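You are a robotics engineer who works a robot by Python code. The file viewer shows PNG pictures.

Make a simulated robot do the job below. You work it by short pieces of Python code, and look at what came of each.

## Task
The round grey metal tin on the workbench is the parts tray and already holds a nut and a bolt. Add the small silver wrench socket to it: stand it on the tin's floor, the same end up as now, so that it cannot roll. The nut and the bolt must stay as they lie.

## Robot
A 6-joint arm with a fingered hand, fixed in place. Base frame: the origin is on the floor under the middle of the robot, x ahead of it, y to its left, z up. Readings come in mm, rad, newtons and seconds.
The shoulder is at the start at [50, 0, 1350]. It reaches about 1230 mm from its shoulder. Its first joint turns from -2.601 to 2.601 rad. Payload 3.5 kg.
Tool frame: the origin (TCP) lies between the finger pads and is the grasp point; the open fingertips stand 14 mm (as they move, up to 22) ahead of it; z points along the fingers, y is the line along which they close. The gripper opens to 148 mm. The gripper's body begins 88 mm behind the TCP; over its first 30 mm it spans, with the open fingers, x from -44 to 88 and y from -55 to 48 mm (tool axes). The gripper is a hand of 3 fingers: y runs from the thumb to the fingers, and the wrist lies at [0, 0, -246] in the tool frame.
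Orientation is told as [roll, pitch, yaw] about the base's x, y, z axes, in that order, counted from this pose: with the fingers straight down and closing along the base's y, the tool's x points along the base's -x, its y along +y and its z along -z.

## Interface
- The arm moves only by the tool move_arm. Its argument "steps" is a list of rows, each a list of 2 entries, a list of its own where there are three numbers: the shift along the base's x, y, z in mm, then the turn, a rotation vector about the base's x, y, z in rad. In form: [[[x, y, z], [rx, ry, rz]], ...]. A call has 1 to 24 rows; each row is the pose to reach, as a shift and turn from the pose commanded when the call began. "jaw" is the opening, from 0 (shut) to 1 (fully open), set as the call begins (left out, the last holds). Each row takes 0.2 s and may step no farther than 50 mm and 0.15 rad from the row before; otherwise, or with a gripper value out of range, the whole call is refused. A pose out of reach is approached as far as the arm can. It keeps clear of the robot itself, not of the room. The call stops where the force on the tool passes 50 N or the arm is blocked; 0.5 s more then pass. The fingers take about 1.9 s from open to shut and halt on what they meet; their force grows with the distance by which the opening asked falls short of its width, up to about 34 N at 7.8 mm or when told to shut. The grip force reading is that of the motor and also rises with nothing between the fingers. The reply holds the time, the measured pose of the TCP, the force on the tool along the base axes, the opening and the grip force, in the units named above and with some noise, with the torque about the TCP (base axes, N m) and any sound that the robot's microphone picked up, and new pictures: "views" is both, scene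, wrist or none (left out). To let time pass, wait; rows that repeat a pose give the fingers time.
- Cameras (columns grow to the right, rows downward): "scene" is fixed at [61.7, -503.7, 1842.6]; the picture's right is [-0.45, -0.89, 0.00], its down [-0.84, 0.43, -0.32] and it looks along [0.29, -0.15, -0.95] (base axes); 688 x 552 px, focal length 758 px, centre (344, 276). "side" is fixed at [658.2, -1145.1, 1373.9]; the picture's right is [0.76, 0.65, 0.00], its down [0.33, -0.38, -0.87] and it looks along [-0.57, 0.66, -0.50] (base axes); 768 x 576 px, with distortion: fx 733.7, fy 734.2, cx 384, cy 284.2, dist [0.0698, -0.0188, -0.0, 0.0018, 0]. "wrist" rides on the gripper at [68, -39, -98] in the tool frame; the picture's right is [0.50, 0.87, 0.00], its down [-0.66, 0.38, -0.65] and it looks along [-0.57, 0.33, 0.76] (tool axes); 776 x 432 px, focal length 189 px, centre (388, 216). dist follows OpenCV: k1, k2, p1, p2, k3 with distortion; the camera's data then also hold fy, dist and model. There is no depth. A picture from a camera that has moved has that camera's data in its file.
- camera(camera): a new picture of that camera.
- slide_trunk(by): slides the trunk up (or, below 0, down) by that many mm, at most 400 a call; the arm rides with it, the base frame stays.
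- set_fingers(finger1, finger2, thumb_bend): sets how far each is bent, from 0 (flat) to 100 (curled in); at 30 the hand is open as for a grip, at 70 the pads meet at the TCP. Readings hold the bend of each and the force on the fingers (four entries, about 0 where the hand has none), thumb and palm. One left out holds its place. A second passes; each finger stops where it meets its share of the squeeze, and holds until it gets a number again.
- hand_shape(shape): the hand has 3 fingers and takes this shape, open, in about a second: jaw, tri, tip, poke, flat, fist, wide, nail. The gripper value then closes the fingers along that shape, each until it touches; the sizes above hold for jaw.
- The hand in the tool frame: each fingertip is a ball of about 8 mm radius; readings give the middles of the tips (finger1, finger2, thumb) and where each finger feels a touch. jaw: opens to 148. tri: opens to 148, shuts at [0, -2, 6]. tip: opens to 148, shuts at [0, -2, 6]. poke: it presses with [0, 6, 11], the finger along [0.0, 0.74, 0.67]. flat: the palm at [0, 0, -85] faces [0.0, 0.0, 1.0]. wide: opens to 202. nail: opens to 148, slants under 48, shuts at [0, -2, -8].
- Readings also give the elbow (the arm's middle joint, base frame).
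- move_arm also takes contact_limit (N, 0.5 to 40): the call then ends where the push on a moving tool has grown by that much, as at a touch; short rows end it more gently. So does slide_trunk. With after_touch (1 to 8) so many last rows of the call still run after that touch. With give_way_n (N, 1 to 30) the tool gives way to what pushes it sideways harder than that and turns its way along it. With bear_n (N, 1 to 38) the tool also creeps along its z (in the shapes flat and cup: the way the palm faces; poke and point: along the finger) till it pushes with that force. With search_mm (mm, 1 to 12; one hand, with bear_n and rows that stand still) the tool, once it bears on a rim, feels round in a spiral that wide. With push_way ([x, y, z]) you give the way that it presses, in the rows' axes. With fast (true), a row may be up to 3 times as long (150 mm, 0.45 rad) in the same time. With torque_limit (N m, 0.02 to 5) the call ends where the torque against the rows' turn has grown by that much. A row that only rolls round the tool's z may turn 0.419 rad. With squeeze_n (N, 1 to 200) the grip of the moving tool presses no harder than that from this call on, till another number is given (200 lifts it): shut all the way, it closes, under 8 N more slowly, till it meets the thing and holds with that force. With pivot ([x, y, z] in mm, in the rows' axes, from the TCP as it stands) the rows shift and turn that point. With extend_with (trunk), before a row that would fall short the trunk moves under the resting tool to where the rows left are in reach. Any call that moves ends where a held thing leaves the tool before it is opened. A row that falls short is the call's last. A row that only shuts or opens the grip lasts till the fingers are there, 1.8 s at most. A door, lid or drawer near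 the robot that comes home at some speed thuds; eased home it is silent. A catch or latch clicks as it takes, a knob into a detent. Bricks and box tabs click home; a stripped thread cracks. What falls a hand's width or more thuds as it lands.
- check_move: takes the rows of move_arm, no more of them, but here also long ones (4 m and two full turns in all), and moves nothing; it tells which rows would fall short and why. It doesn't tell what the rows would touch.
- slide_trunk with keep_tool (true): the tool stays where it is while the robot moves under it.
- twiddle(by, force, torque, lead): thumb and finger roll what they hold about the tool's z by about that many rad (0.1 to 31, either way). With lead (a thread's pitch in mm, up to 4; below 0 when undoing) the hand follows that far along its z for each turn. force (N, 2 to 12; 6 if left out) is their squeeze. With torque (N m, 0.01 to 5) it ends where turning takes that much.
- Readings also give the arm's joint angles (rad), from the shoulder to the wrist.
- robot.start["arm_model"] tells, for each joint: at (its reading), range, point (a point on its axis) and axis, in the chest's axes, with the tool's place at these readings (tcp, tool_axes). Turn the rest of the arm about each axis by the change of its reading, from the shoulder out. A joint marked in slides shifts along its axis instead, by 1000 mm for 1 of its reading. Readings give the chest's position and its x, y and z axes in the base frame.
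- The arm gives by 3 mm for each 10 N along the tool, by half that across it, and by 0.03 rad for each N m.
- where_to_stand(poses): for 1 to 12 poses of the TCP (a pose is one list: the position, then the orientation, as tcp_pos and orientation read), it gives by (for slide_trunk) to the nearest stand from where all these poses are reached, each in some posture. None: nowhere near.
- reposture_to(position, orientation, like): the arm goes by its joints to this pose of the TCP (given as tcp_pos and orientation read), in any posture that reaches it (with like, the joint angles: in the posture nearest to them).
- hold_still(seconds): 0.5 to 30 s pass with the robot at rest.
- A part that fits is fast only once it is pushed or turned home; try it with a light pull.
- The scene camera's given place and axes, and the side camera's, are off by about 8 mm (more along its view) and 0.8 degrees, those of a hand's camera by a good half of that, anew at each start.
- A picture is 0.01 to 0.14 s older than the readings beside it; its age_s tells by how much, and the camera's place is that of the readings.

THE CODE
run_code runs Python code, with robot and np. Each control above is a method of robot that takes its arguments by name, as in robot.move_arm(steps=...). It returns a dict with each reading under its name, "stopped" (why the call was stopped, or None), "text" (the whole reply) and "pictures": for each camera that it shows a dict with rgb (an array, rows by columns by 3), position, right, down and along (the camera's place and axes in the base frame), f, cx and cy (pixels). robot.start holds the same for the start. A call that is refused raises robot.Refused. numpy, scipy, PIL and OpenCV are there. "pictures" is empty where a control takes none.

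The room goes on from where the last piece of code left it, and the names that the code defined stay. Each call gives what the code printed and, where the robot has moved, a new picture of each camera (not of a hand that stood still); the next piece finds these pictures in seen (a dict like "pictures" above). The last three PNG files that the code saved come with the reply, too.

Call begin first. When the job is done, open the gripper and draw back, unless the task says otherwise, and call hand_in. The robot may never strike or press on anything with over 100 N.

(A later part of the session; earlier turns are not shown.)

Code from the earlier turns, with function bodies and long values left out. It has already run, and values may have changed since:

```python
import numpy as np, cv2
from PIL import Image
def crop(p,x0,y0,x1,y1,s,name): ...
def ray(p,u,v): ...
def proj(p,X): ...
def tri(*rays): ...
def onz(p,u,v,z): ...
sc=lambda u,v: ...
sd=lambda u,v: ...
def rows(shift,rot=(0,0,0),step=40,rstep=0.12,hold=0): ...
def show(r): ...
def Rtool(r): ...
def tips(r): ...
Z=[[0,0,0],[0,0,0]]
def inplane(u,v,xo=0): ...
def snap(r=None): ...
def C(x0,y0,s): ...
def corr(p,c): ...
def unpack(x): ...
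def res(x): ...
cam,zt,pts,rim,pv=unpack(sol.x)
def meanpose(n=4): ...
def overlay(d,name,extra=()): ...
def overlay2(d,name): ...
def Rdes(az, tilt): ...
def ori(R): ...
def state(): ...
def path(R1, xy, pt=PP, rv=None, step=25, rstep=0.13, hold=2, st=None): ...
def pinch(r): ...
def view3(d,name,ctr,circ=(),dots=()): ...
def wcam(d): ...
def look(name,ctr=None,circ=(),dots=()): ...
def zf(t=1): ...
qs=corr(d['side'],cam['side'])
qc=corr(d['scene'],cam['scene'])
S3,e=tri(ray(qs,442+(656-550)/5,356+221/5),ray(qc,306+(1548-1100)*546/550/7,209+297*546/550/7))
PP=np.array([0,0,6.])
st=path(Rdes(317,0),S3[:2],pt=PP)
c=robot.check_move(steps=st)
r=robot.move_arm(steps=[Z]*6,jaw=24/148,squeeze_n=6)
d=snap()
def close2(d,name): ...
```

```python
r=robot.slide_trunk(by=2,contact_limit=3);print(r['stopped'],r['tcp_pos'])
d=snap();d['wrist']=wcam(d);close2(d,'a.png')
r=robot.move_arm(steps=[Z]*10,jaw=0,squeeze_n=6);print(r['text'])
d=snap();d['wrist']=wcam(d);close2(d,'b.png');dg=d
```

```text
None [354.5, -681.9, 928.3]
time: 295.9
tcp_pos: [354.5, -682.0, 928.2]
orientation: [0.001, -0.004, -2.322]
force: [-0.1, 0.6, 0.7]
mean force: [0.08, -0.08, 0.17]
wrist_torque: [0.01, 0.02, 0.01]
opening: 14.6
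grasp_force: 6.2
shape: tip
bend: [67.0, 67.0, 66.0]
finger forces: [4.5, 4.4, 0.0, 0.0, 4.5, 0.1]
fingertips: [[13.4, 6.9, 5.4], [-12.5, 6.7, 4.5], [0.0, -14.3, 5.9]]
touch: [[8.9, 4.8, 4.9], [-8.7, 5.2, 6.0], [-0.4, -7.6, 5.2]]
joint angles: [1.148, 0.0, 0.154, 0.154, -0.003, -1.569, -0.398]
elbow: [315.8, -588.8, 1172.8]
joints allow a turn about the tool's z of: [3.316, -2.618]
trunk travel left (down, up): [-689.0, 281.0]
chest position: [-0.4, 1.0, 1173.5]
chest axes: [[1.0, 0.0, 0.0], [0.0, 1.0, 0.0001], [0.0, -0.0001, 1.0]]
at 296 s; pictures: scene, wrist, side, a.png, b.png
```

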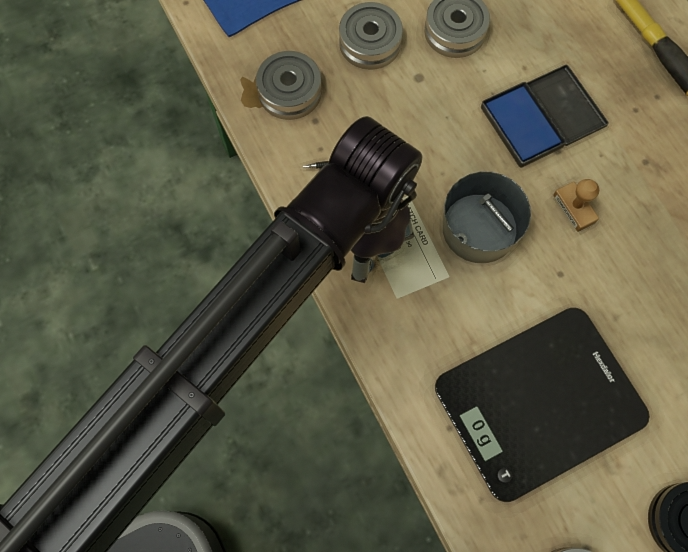

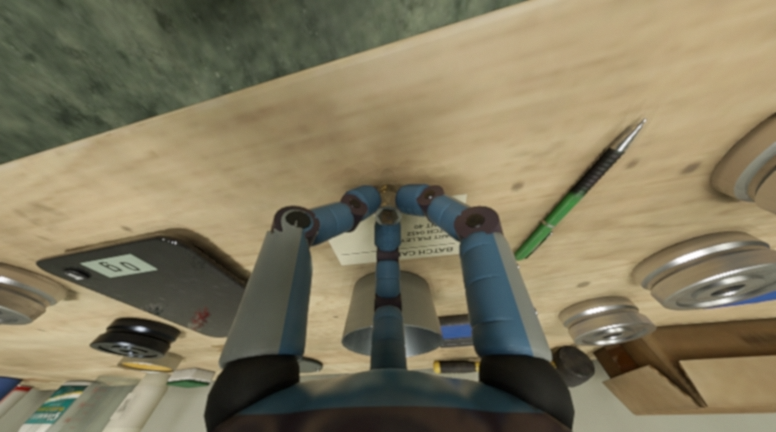

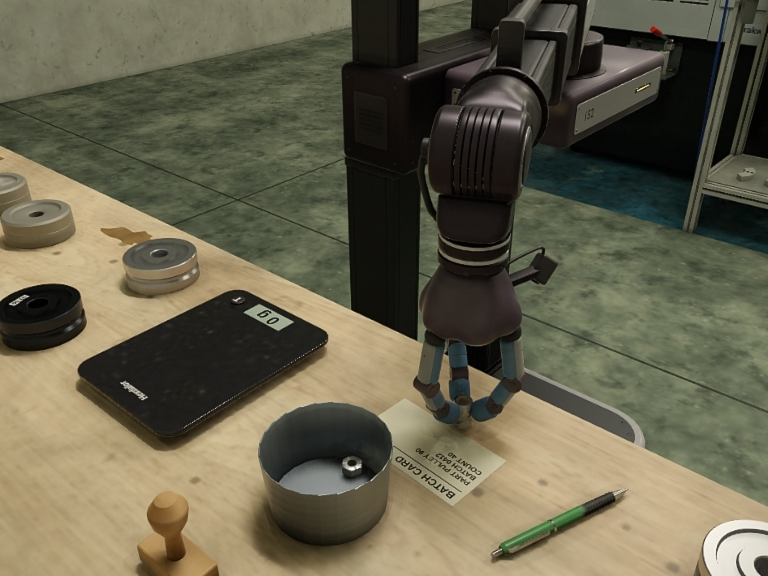

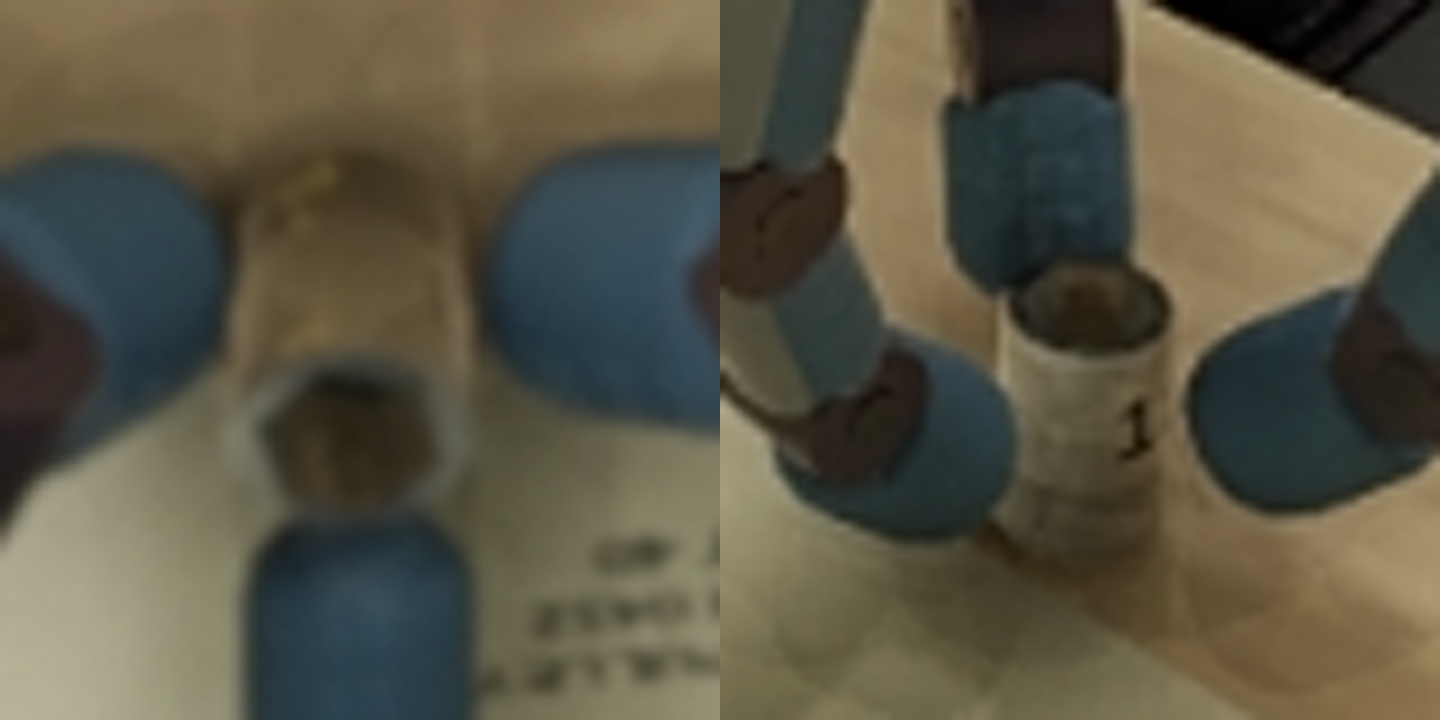

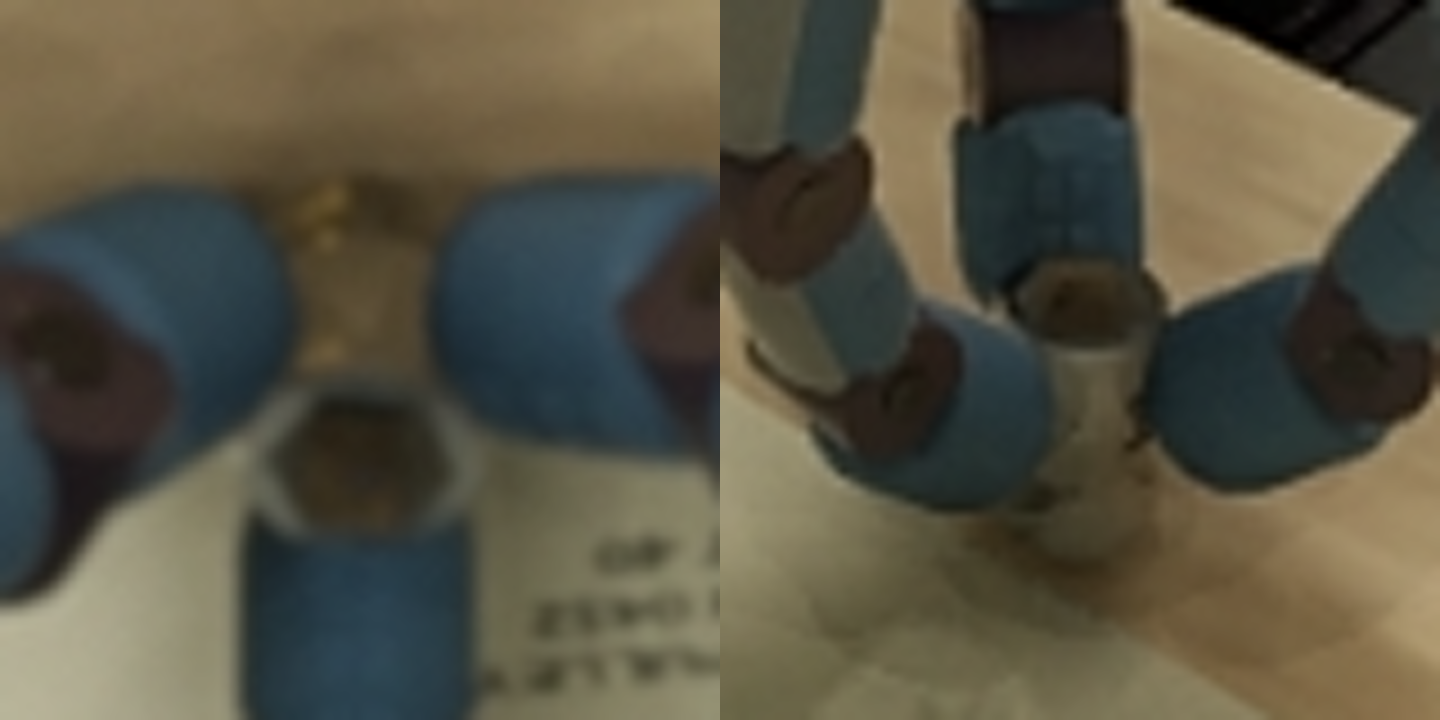

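```python
def wpatch(): 
    return robot.camera(camera='wrist')['pictures']['wrist']['rgb'][175:240,358:418]
ims=[dg['wrist']['rgb'][175:240,358:418]]
r=robot.slide_trunk(by=7,contact_limit=10);print(r['stopped'],r['tcp_pos'],r['finger forces'],r['opening']);ims.append(wpatch())
for sh in ([-30,-30,0],[30,10,0],[-30,0,0]):
    r=robot.move_arm(steps=rows(sh,step=10,hold=1));print(r['stopped'],r['tcp_pos'],r['finger forces'],r['opening'],r['fingertips'],r.get('touch'));ims.append(wpatch())
    if r['stopped']:break
r=robot.hold_still(seconds=6);print(r['finger forces'],r['opening']);ims.append(wpatch())
while len(ims)<6: ims.append(ims[-1])
im=np.vstack([np.hstack(ims[:3]),np.hstack(ims[3:])])
im=cv2.resize(im,None,fx=8,fy=8,interpolation=cv2.INTER_CUBIC)
for y in (int((216.7-175)*8),int((216.7-175+65)*8)): cv2.line(im,(0,y),(1440,y),(255,0,0),1)
Image.fromarray(im).save('a.png')
```

```text
None [356.1, -682.3, 934.9] [4.5, 4.4, 0.1, 0.1, 4.6, 0.0] 14.6
None [325.6, -711.1, 934.7] [4.5, 4.4, 0.0, 0.0, 4.6, 0.0] 14.6 [[13.4, 6.9, 5.4], [-12.5, 6.7, 4.5], [0.0, -14.3, 5.9]] [[8.4, 4.2, 4.7], [-8.4, 5.4, 5.3], [-0.7, -7.3, 4.7]]
None [356.0, -701.5, 934.0] [4.9, 4.7, 0.0, 0.0, 4.6, 0.0] 16.0 [[13.5, 7.8, 5.3], [-13.0, 7.5, 5.1], [0.0, -13.8, 5.0]] [[7.6, 4.8, 5.3], [-6.9, 5.7, 5.4], [-1.1, -7.9, 4.9]]
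None [324.8, -701.1, 935.7] [4.6, 4.7, 0.0, 0.0, 4.5, 0.1] 16.0 [[12.1, 8.0, 4.7], [-13.0, 7.5, 5.1], [0.0, -13.8, 5.0]] [[8.1, 2.9, 5.0], [-8.1, 5.4, 4.8], [-1.0, -7.8, 5.2]]
[4.4, 4.9, 0.0, 0.0, 4.4, 0.0] 14.7
at 307 s; pictures: scene, wrist, side, a.png
```

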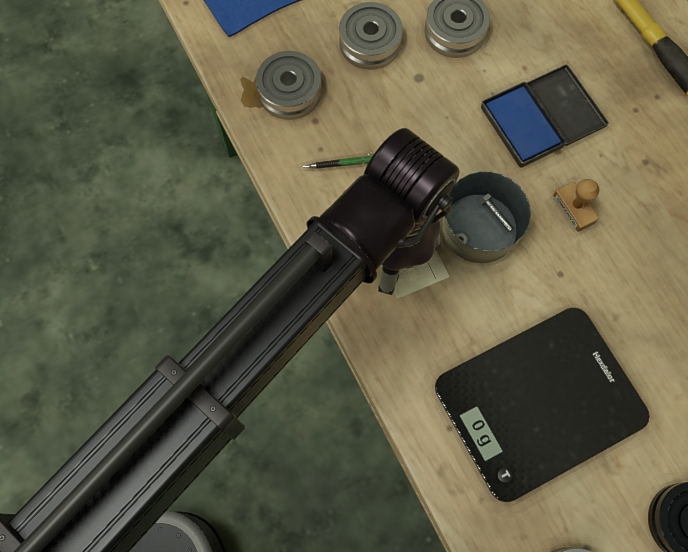

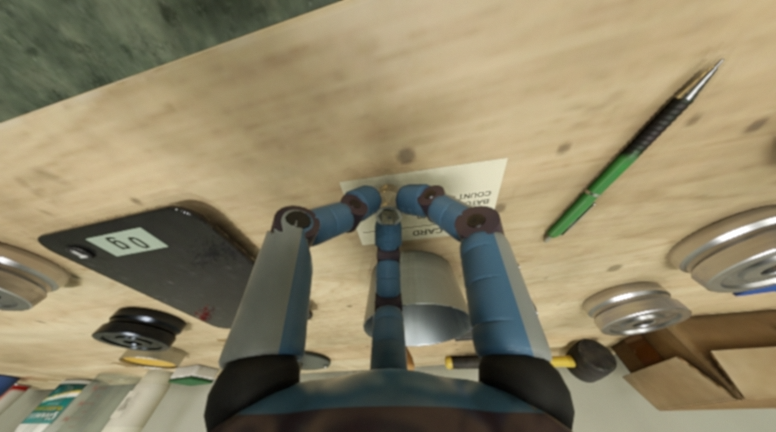

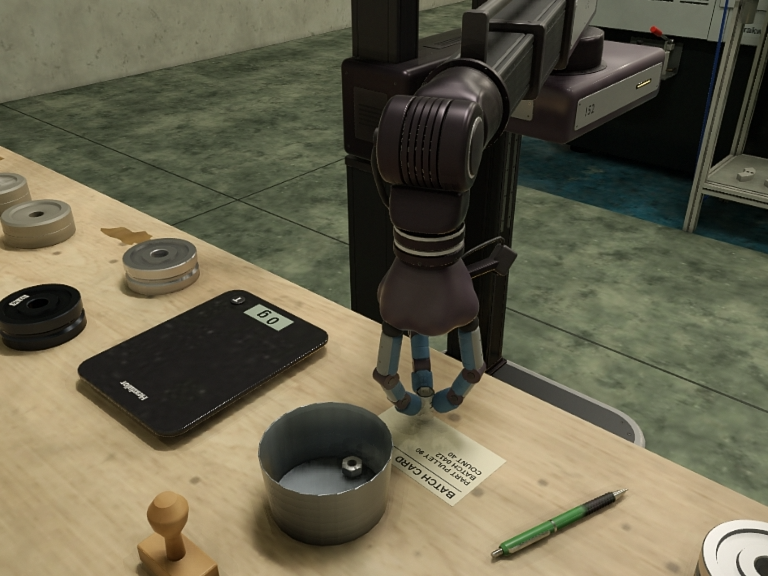

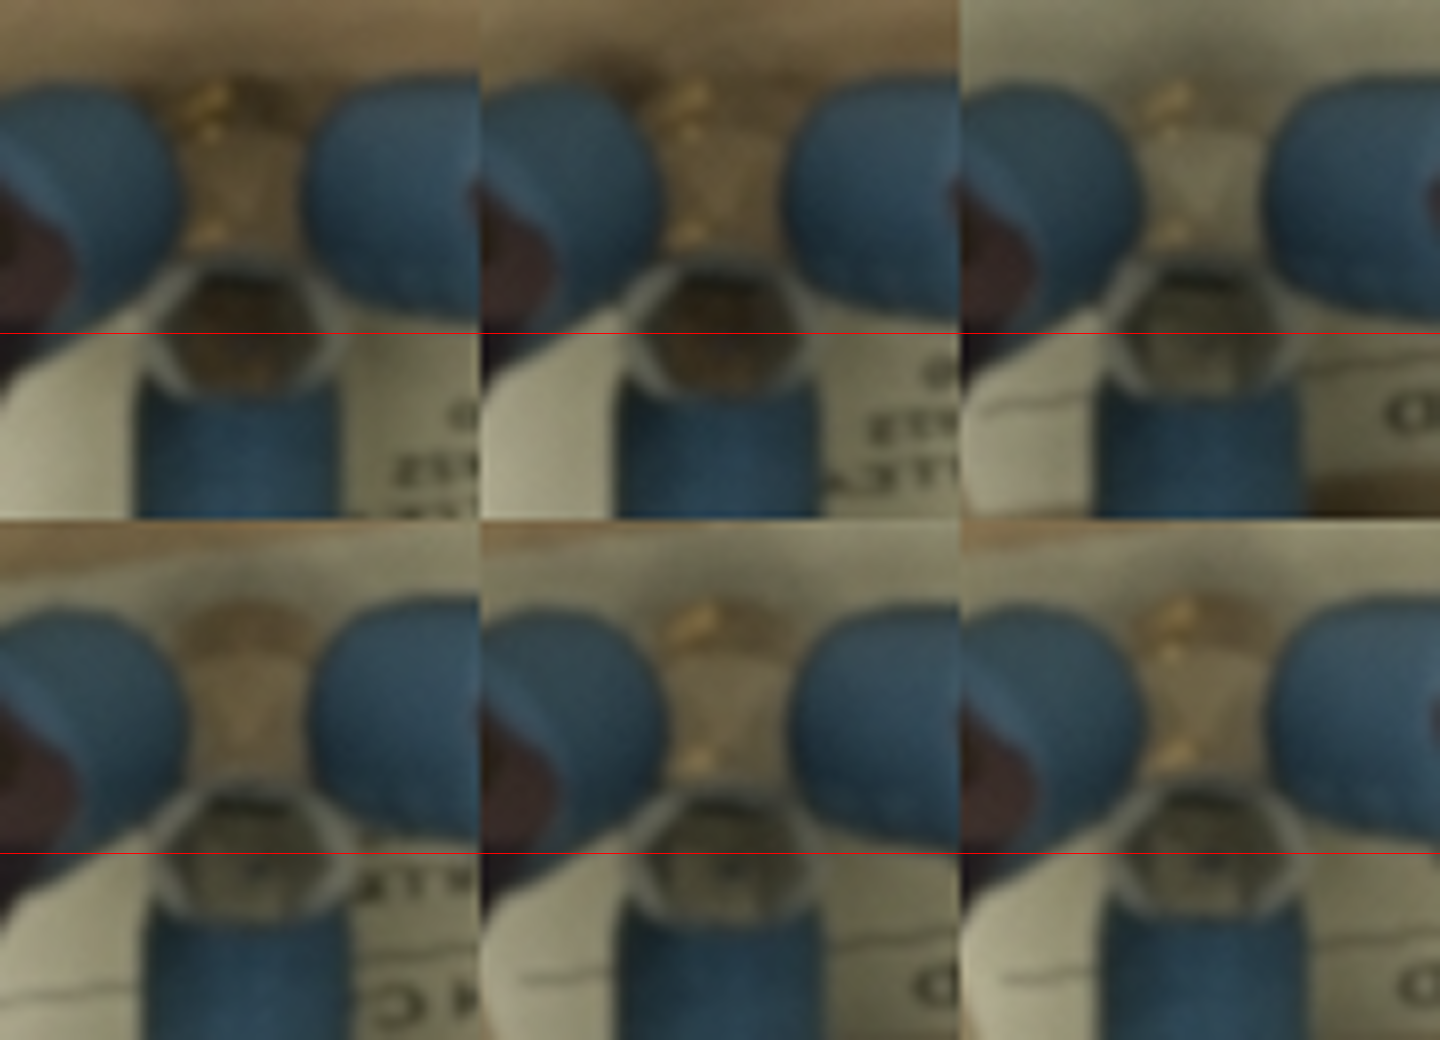

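```python
r=robot.slide_trunk(by=64,contact_limit=10);print(r['stopped'],r['tcp_pos'],r['finger forces'],r['opening']);ims=[wpatch()]
T=np.array(r['tcp_pos']);assert T[2]>994 and min(r['finger forces'][:2])>3
r=robot.move_arm(steps=rows([0,-55,0],step=8,hold=1));print(r['stopped'],r['tcp_pos'],r['finger forces'],r['opening']);ims.append(wpatch())
if not r['stopped']:
    T=np.array(r['tcp_pos'])
    r=robot.move_arm(steps=rows([rim[0]-T[0],rim[1]-T[1],0],step=8,hold=2));print(r['stopped'],r['tcp_pos'],r['finger forces'],r['opening']);ims.append(wpatch())
d=snap();d['wrist']=wcam(d);show(d['r']);overlay2(d,'a.png')
im=cv2.resize(np.hstack(ims),None,fx=8,fy=8,interpolation=cv2.INTER_CUBIC);y=int((216.7-175)*8);cv2.line(im,(0,y),(1440,y),(255,0,0),1);Image.fromarray(im).save('b.png')
```

```text
None [324.9, -702.9, 998.1] [4.2, 5.2, 0.0, 0.0, 4.5, 0.0] 14.8
None [324.5, -755.8, 1000.0] [4.4, 5.3, 0.0, 0.0, 4.4, 0.0] 16.5
None [325.3, -835.7, 998.9] [4.5, 4.5, 0.0, 0.1, 4.2, 0.1] 16.1
stopped None
time 316.8
tcp_pos [325.3, -836.2, 999.7]
orientation [0.0, 0.003, -2.321]
force [0.4, 0.1, 0.1]
wrist_torque [0.02, 0.01, 0.0]
opening 16.1
grasp_force 6.0
bend [67.0, 67.0, 66.0]
finger forces [4.5, 4.5, 0.0, 0.0, 4.3, 0.0]
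fingertips [[13.3, 6.6, 5.7], [-13.2, 7.0, 4.6], [0.0, -13.8, 5.0]]
joint angles [1.253, 0.0, 0.22, 0.22, 0.002, -1.574, -0.503]
chest position [-1.2, 0.5, 1245.6]
at 317 s; pictures: scene, wrist, side, a.png, b.png
```

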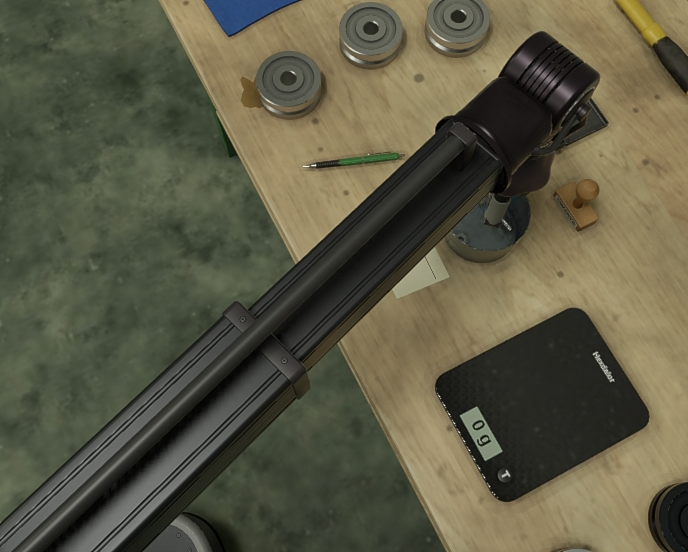

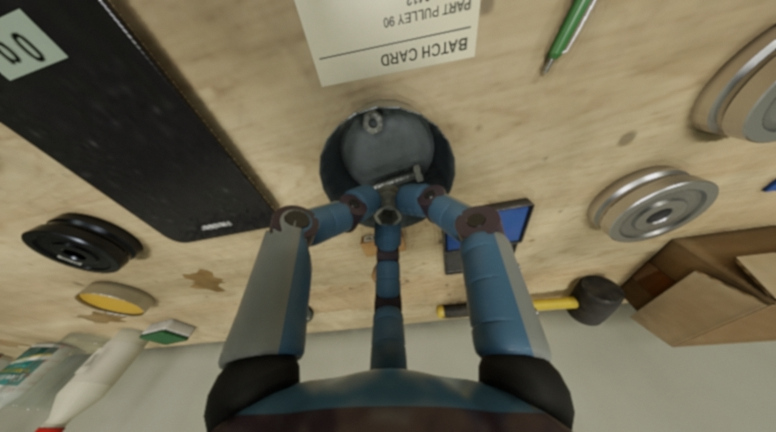

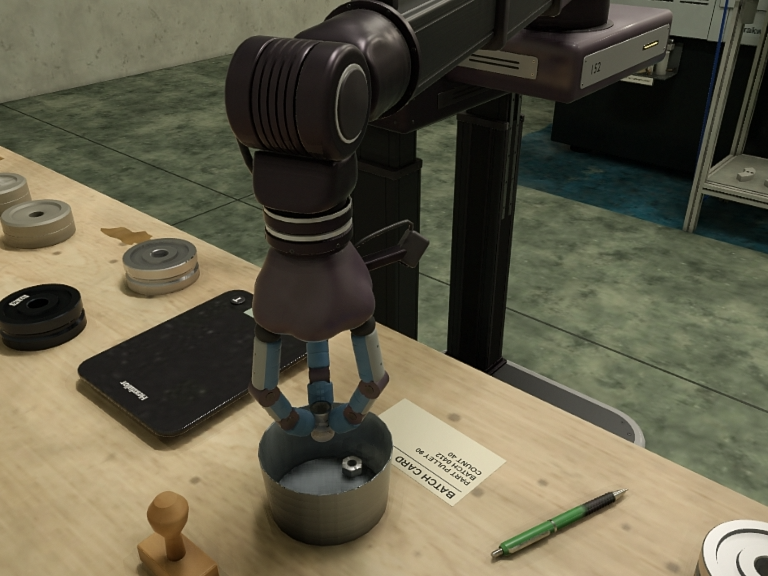

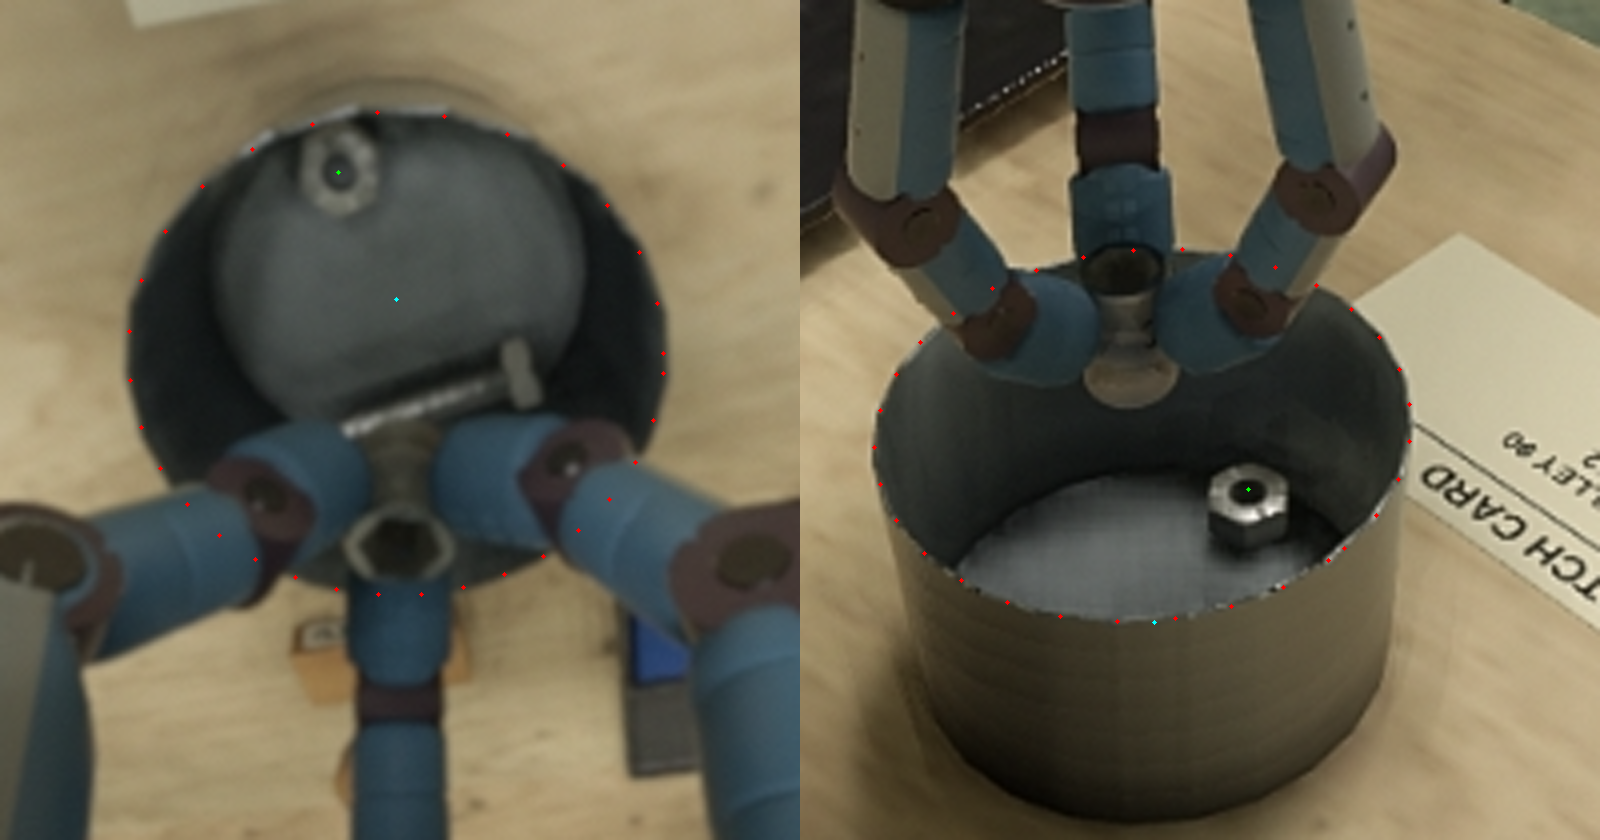

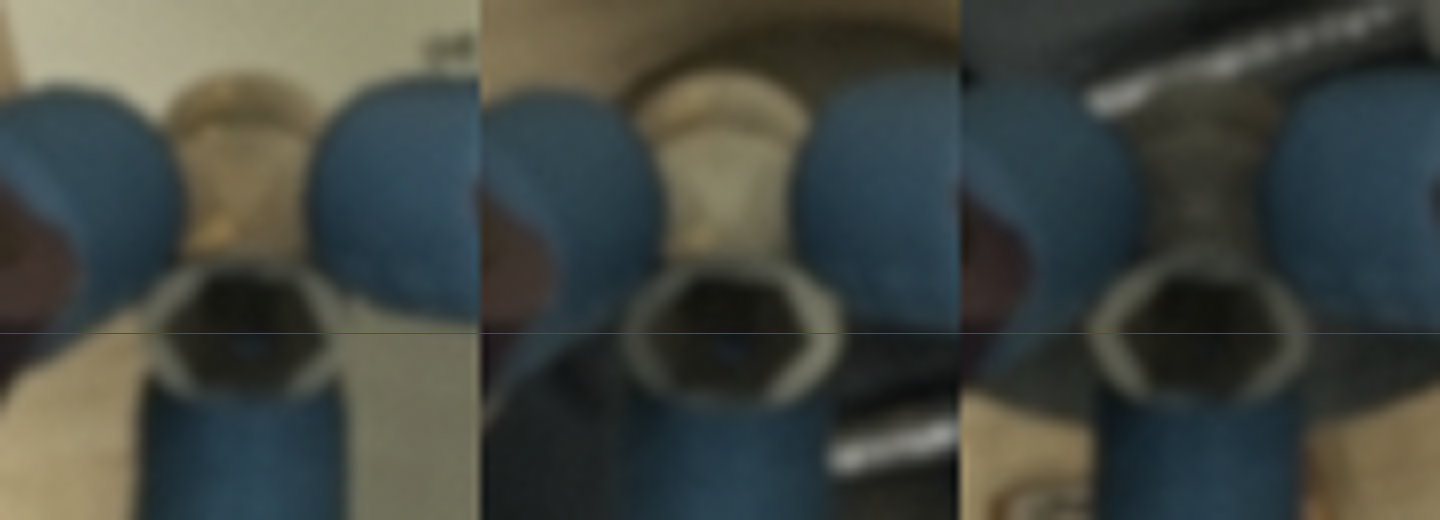

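```python
r=robot.slide_trunk(by=-59,contact_limit=2);print(r['stopped'],r['tcp_pos'],r['finger forces'],r['opening'])
def overlay3(d,name):
    out=[]
    for k,box,s_ in (('wrist',(268,110,508,320),4),('side',(230,350,430,560),4)):
        q=corr(d[k],cam[k]);x0,y0,x1,y1=box
        im=cv2.resize(d[k]['rgb'][y0:y1,x0:x1],None,fx=s_,fy=s_,interpolation=cv2.INTER_CUBIC).copy()
        def dot(X,col):
            u=(proj(q,X)-[x0,y0])*s_;cv2.circle(im,(int(u[0]),int(u[1])),2,col,-1)
        for a in np.arange(0,6.28,0.2):
            dot(rim[:3]+rim[3]*np.array([np.cos(a),np.sin(a),0]),(255,0,0))
        dot(pts['nut'],(0,255,0))
        out.append(im)
    Image.fromarray(np.hstack(out)).save(name)
d=snap();d['wrist']=wcam(d);show(d['r']);overlay3(d,'a.png')
```

```text
None [324.7, -836.8, 939.7] [4.4, 4.7, 0.0, 0.1, 4.6, 0.0] 16.3
stopped None
time 321.5
tcp_pos [324.7, -836.8, 939.8]
orientation [0.0, 0.003, -2.321]
force [-0.1, -0.2, -0.6]
wrist_torque [0.02, -0.01, -0.02]
opening 16.3
grasp_force 5.9
bend [67.0, 67.0, 66.0]
finger forces [4.6, 4.6, 0.0, 0.0, 4.5, 0.0]
fingertips [[13.5, 8.6, 4.8], [-13.9, 8.6, 4.9], [0.0, -13.8, 5.0]]
joint angles [1.255, 0.0, 0.22, 0.22, 0.002, -1.574, -0.503]
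chest position [1.7, -1.7, 1185.3]
at 322 s; pictures: scene, wrist, side, a.png
```

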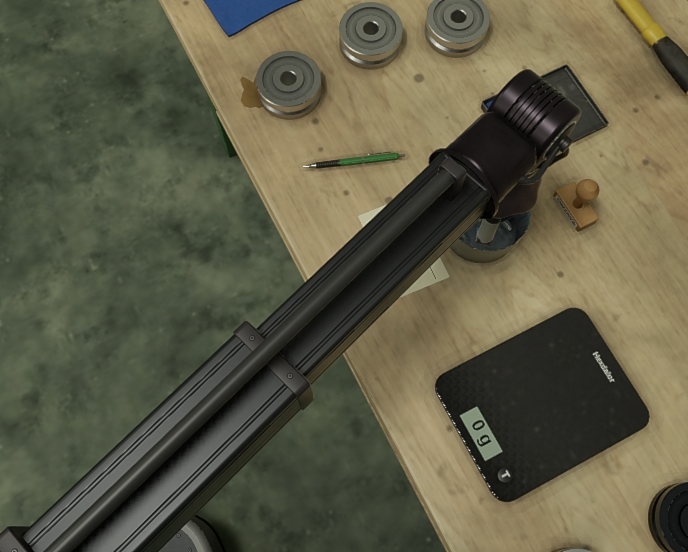

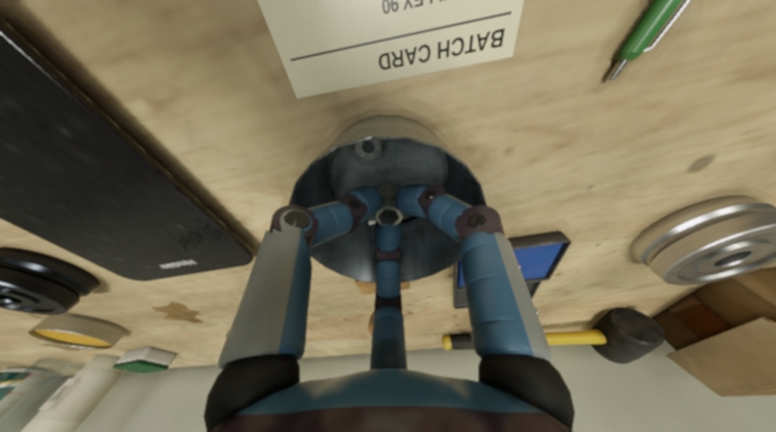

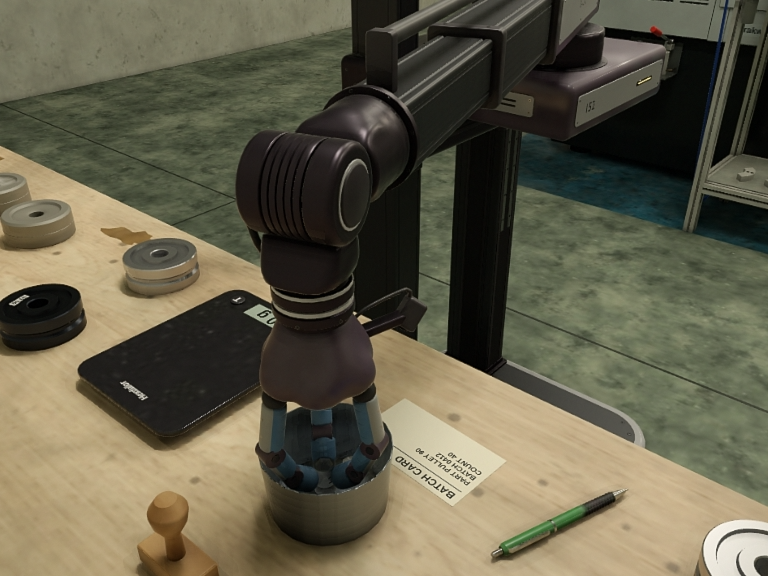

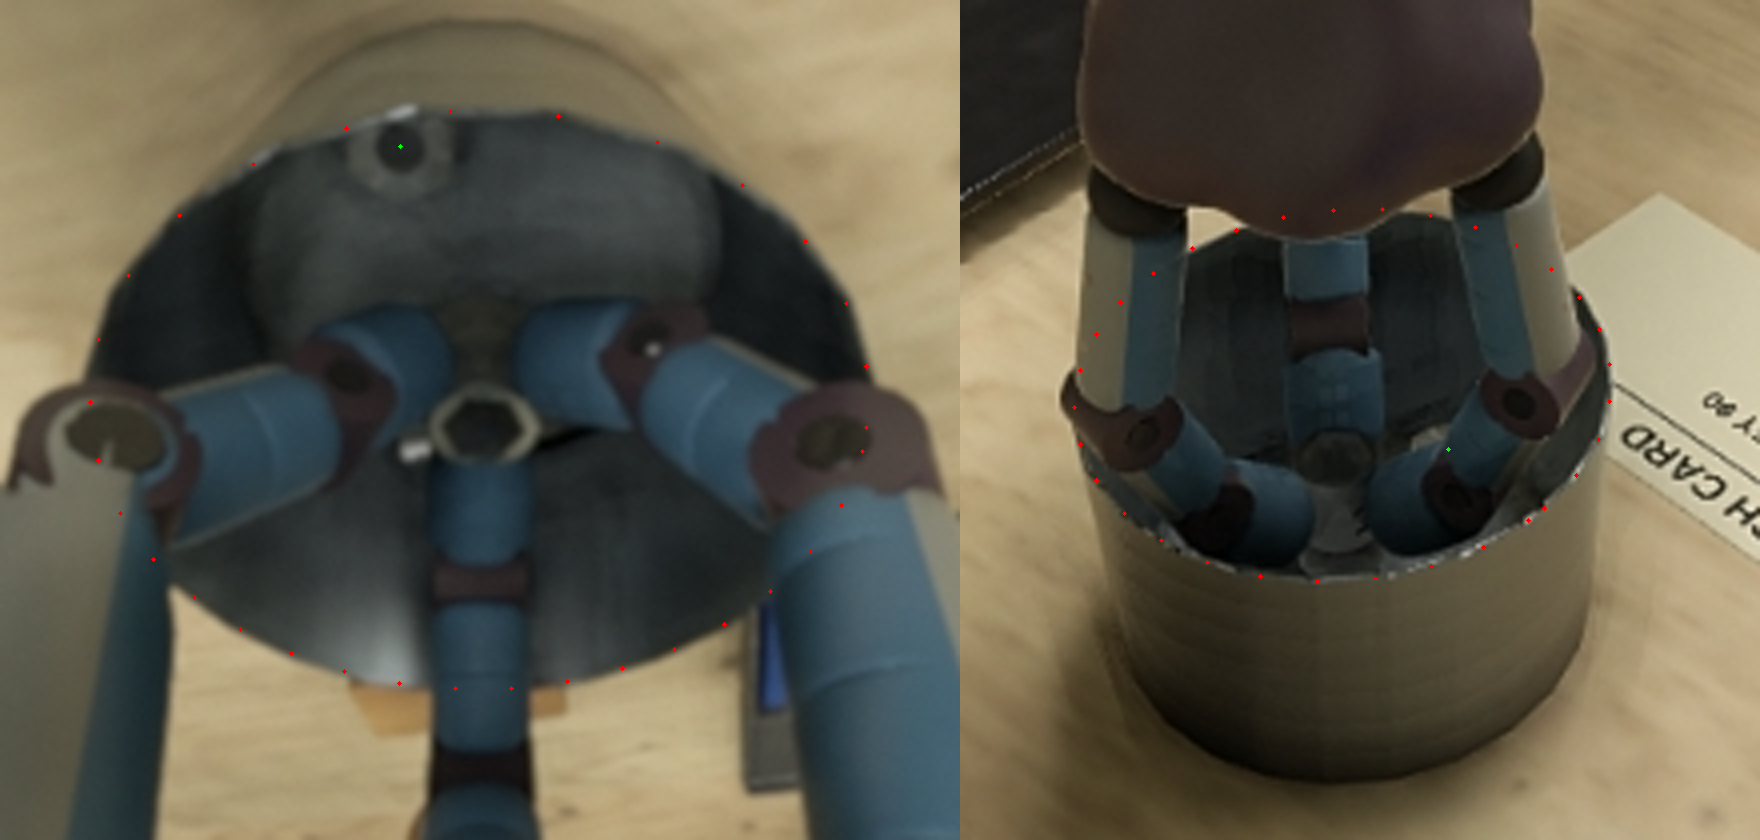

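```python
r=robot.move_arm(steps=rows([0.3,1.3,0],hold=3));print(r['stopped'],r['tcp_pos'])
r,f0=zf(1.5);print(f0)
r=robot.slide_trunk(by=-5,contact_limit=1.5);print(r['stopped'],r['tcp_pos'])
for i in range(7):
    r,f=zf(1);print(r['tcp_pos'],f,r['finger forces'],r.get('touch'),r['wrist_torque'])
    if np.linalg.norm(f-f0)>0.7 or r['tcp_pos'][2]<927.5: break
    r=robot.slide_trunk(by=-1.5,contact_limit=1.5);print('  ',r['stopped'],r['force'])
d=snap();d['wrist']=wcam(d);show(d['r']);overlay3(d,'a.png')
```

```text
None [324.0, -833.5, 940.6]
[ 0.1  0.  -0.4]
None [325.3, -834.4, 934.9]
[325.3, -834.4, 934.9] [ 0.4  0.  -0.5] [4.4, 4.4, 0.0, 0.1, 4.3, 0.0] [[8.2, 4.0, 5.5], [-6.8, 5.1, 5.0], [-1.3, -7.8, 4.5]] [0.01, 0.01, 0.01]
   None [-0.4, 0.2, -1.3]
[323.2, -833.9, 934.8] [ 0.1  0.1 -0.4] [4.5, 4.9, 0.0, 0.0, 4.3, 0.1] [[8.6, 4.4, 5.0], [-7.3, 4.9, 5.0], [0.3, -7.9, 5.3]] [0.01, 0.03, 0.01]
   None [0.5, 0.4, 1.2]
[324.6, -834.5, 931.1] [ 0.2  0.2 -0.1] [4.5, 5.4, 0.0, 0.0, 4.3, 0.0] [[7.9, 4.1, 5.2], [-7.5, 4.3, 4.6], [-0.8, -7.9, 5.2]] [-0.02, 0.02, -0.03]
   the force on the tool changed by as much as was asked; the commanded pose is now the measured one [0.4, 0.7, 1.9]
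[324.1, -833.9, 931.4] [0.2 0.2 2.4] [5.7, 5.9, 0.1, 0.0, 3.9, 0.1] [[7.4, 3.6, 5.8], [-7.1, 4.6, 4.5], [-0.5, -8.1, 4.9]] [-0.06, -0.02, 0.02]
stopped None
time 331.9
tcp_pos [324.1, -833.9, 931.4]
orientation [0.0, 0.003, -2.321]
force [0.4, 0.3, 1.6]
wrist_torque [-0.06, -0.02, 0.03]
opening 14.7
grasp_force 5.8
bend [67.0, 67.0, 66.0]
finger forces [5.6, 5.7, 0.0, 0.1, 4.4, 0.0]
fingertips [[12.3, 7.2, 4.5], [-12.9, 7.3, 4.8], [0.0, -13.8, 5.0]]
joint angles [1.253, 0.0, 0.22, 0.22, 0.002, -1.573, -0.503]
chest position [-0.3, 0.5, 1175.9]
at 332 s; pictures: scene, wrist, side, a.png
```

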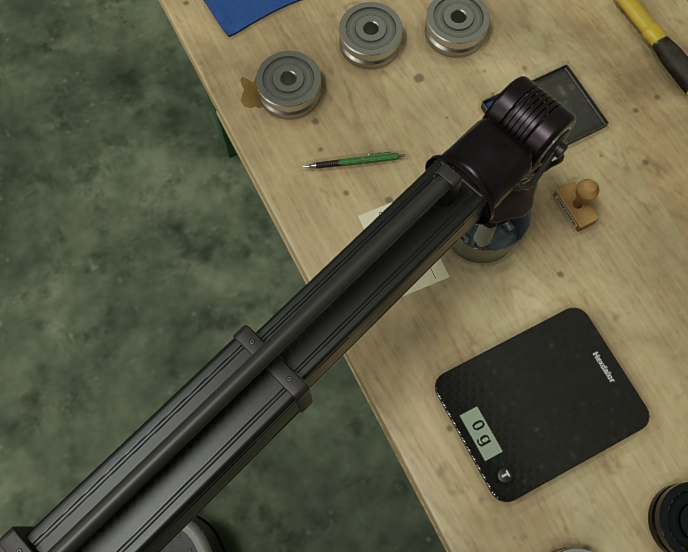

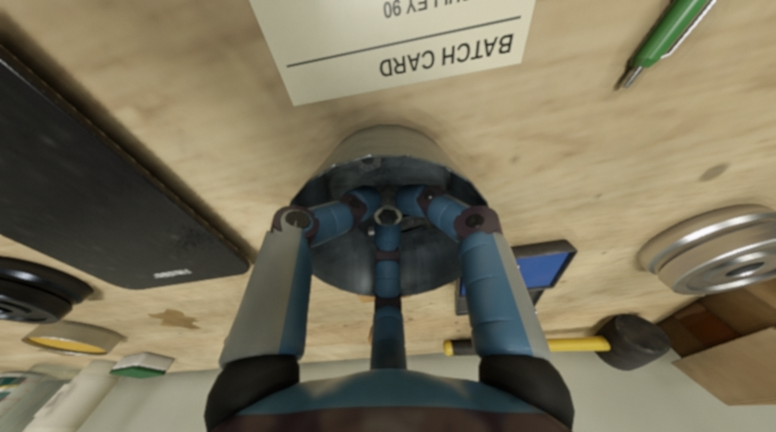

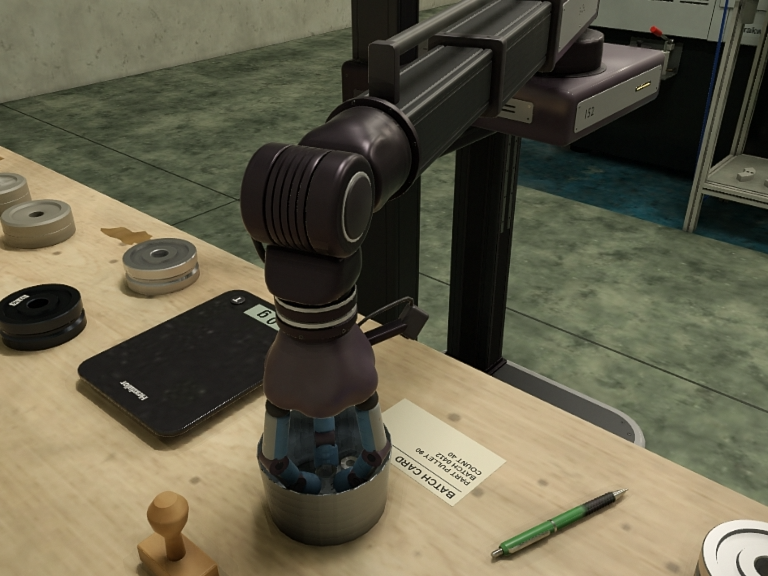

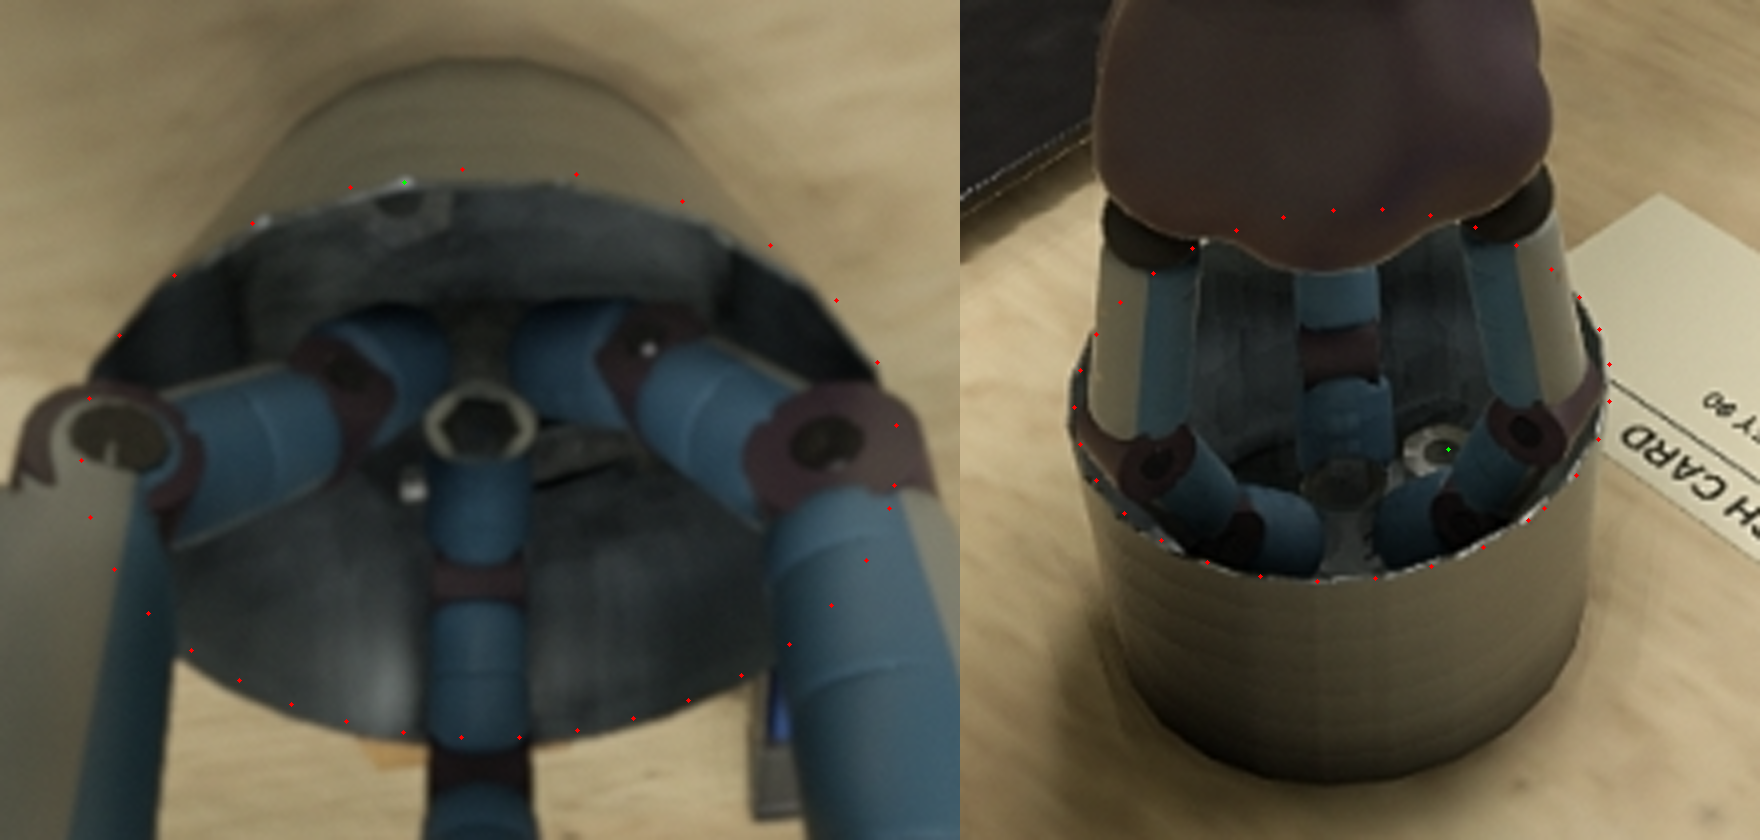

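```python
def avg(n=6):
    rr=[robot.hold_still(seconds=0.5) for _ in range(n)]
    F=np.mean([q.get('mean force',q['force']) for q in rr],0);Tq=np.mean([q['wrist_torque'] for q in rr],0)*1000;ff=np.mean([q['finger forces'] for q in rr],0)
    print('tcp',rr[-1]['tcp_pos'],'chest',rr[-1]['chest position'][2],'F',np.round(F,2).tolist(),'Tq',Tq,'ff',ff,rr[-1]['fingertips']);return F,Tq,ff
A=avg(8)
r=robot.slide_trunk(by=3.5,contact_limit=5)
B=avg(8)
print(A[0]-B[0],A[1]-B[1])
d=snap();d['wrist']=wcam(d);overlay3(d,'a.png')
crop(d['side'],245,395,405,515,8,'b.png')
```

```text
tcp [324.1, -833.9, 931.4] chest 1175.9 F [0.26, 0.42, 2.14] Tq [-20.  -18.8  17.5] ff [5.6 5.7 0.  0.  4.4 0. ] [[12.3, 7.2, 4.5], [-12.9, 7.3, 4.8], [0.0, -13.8, 5.0]]
tcp [323.3, -834.5, 935.0] chest 1180.1 F [0.12, -0.04, -0.2] Tq [  0.   11.2 -10. ] ff [5.2 4.6 0.  0.  4.6 0.1] [[12.3, 7.2, 4.5], [-12.5, 7.2, 4.1], [0.3, -15.0, 5.2]]
[0.1 0.5 2.3] [-20.  -30.   27.5]
at 341 s; pictures: scene, wrist, side, a.png, b.png
```

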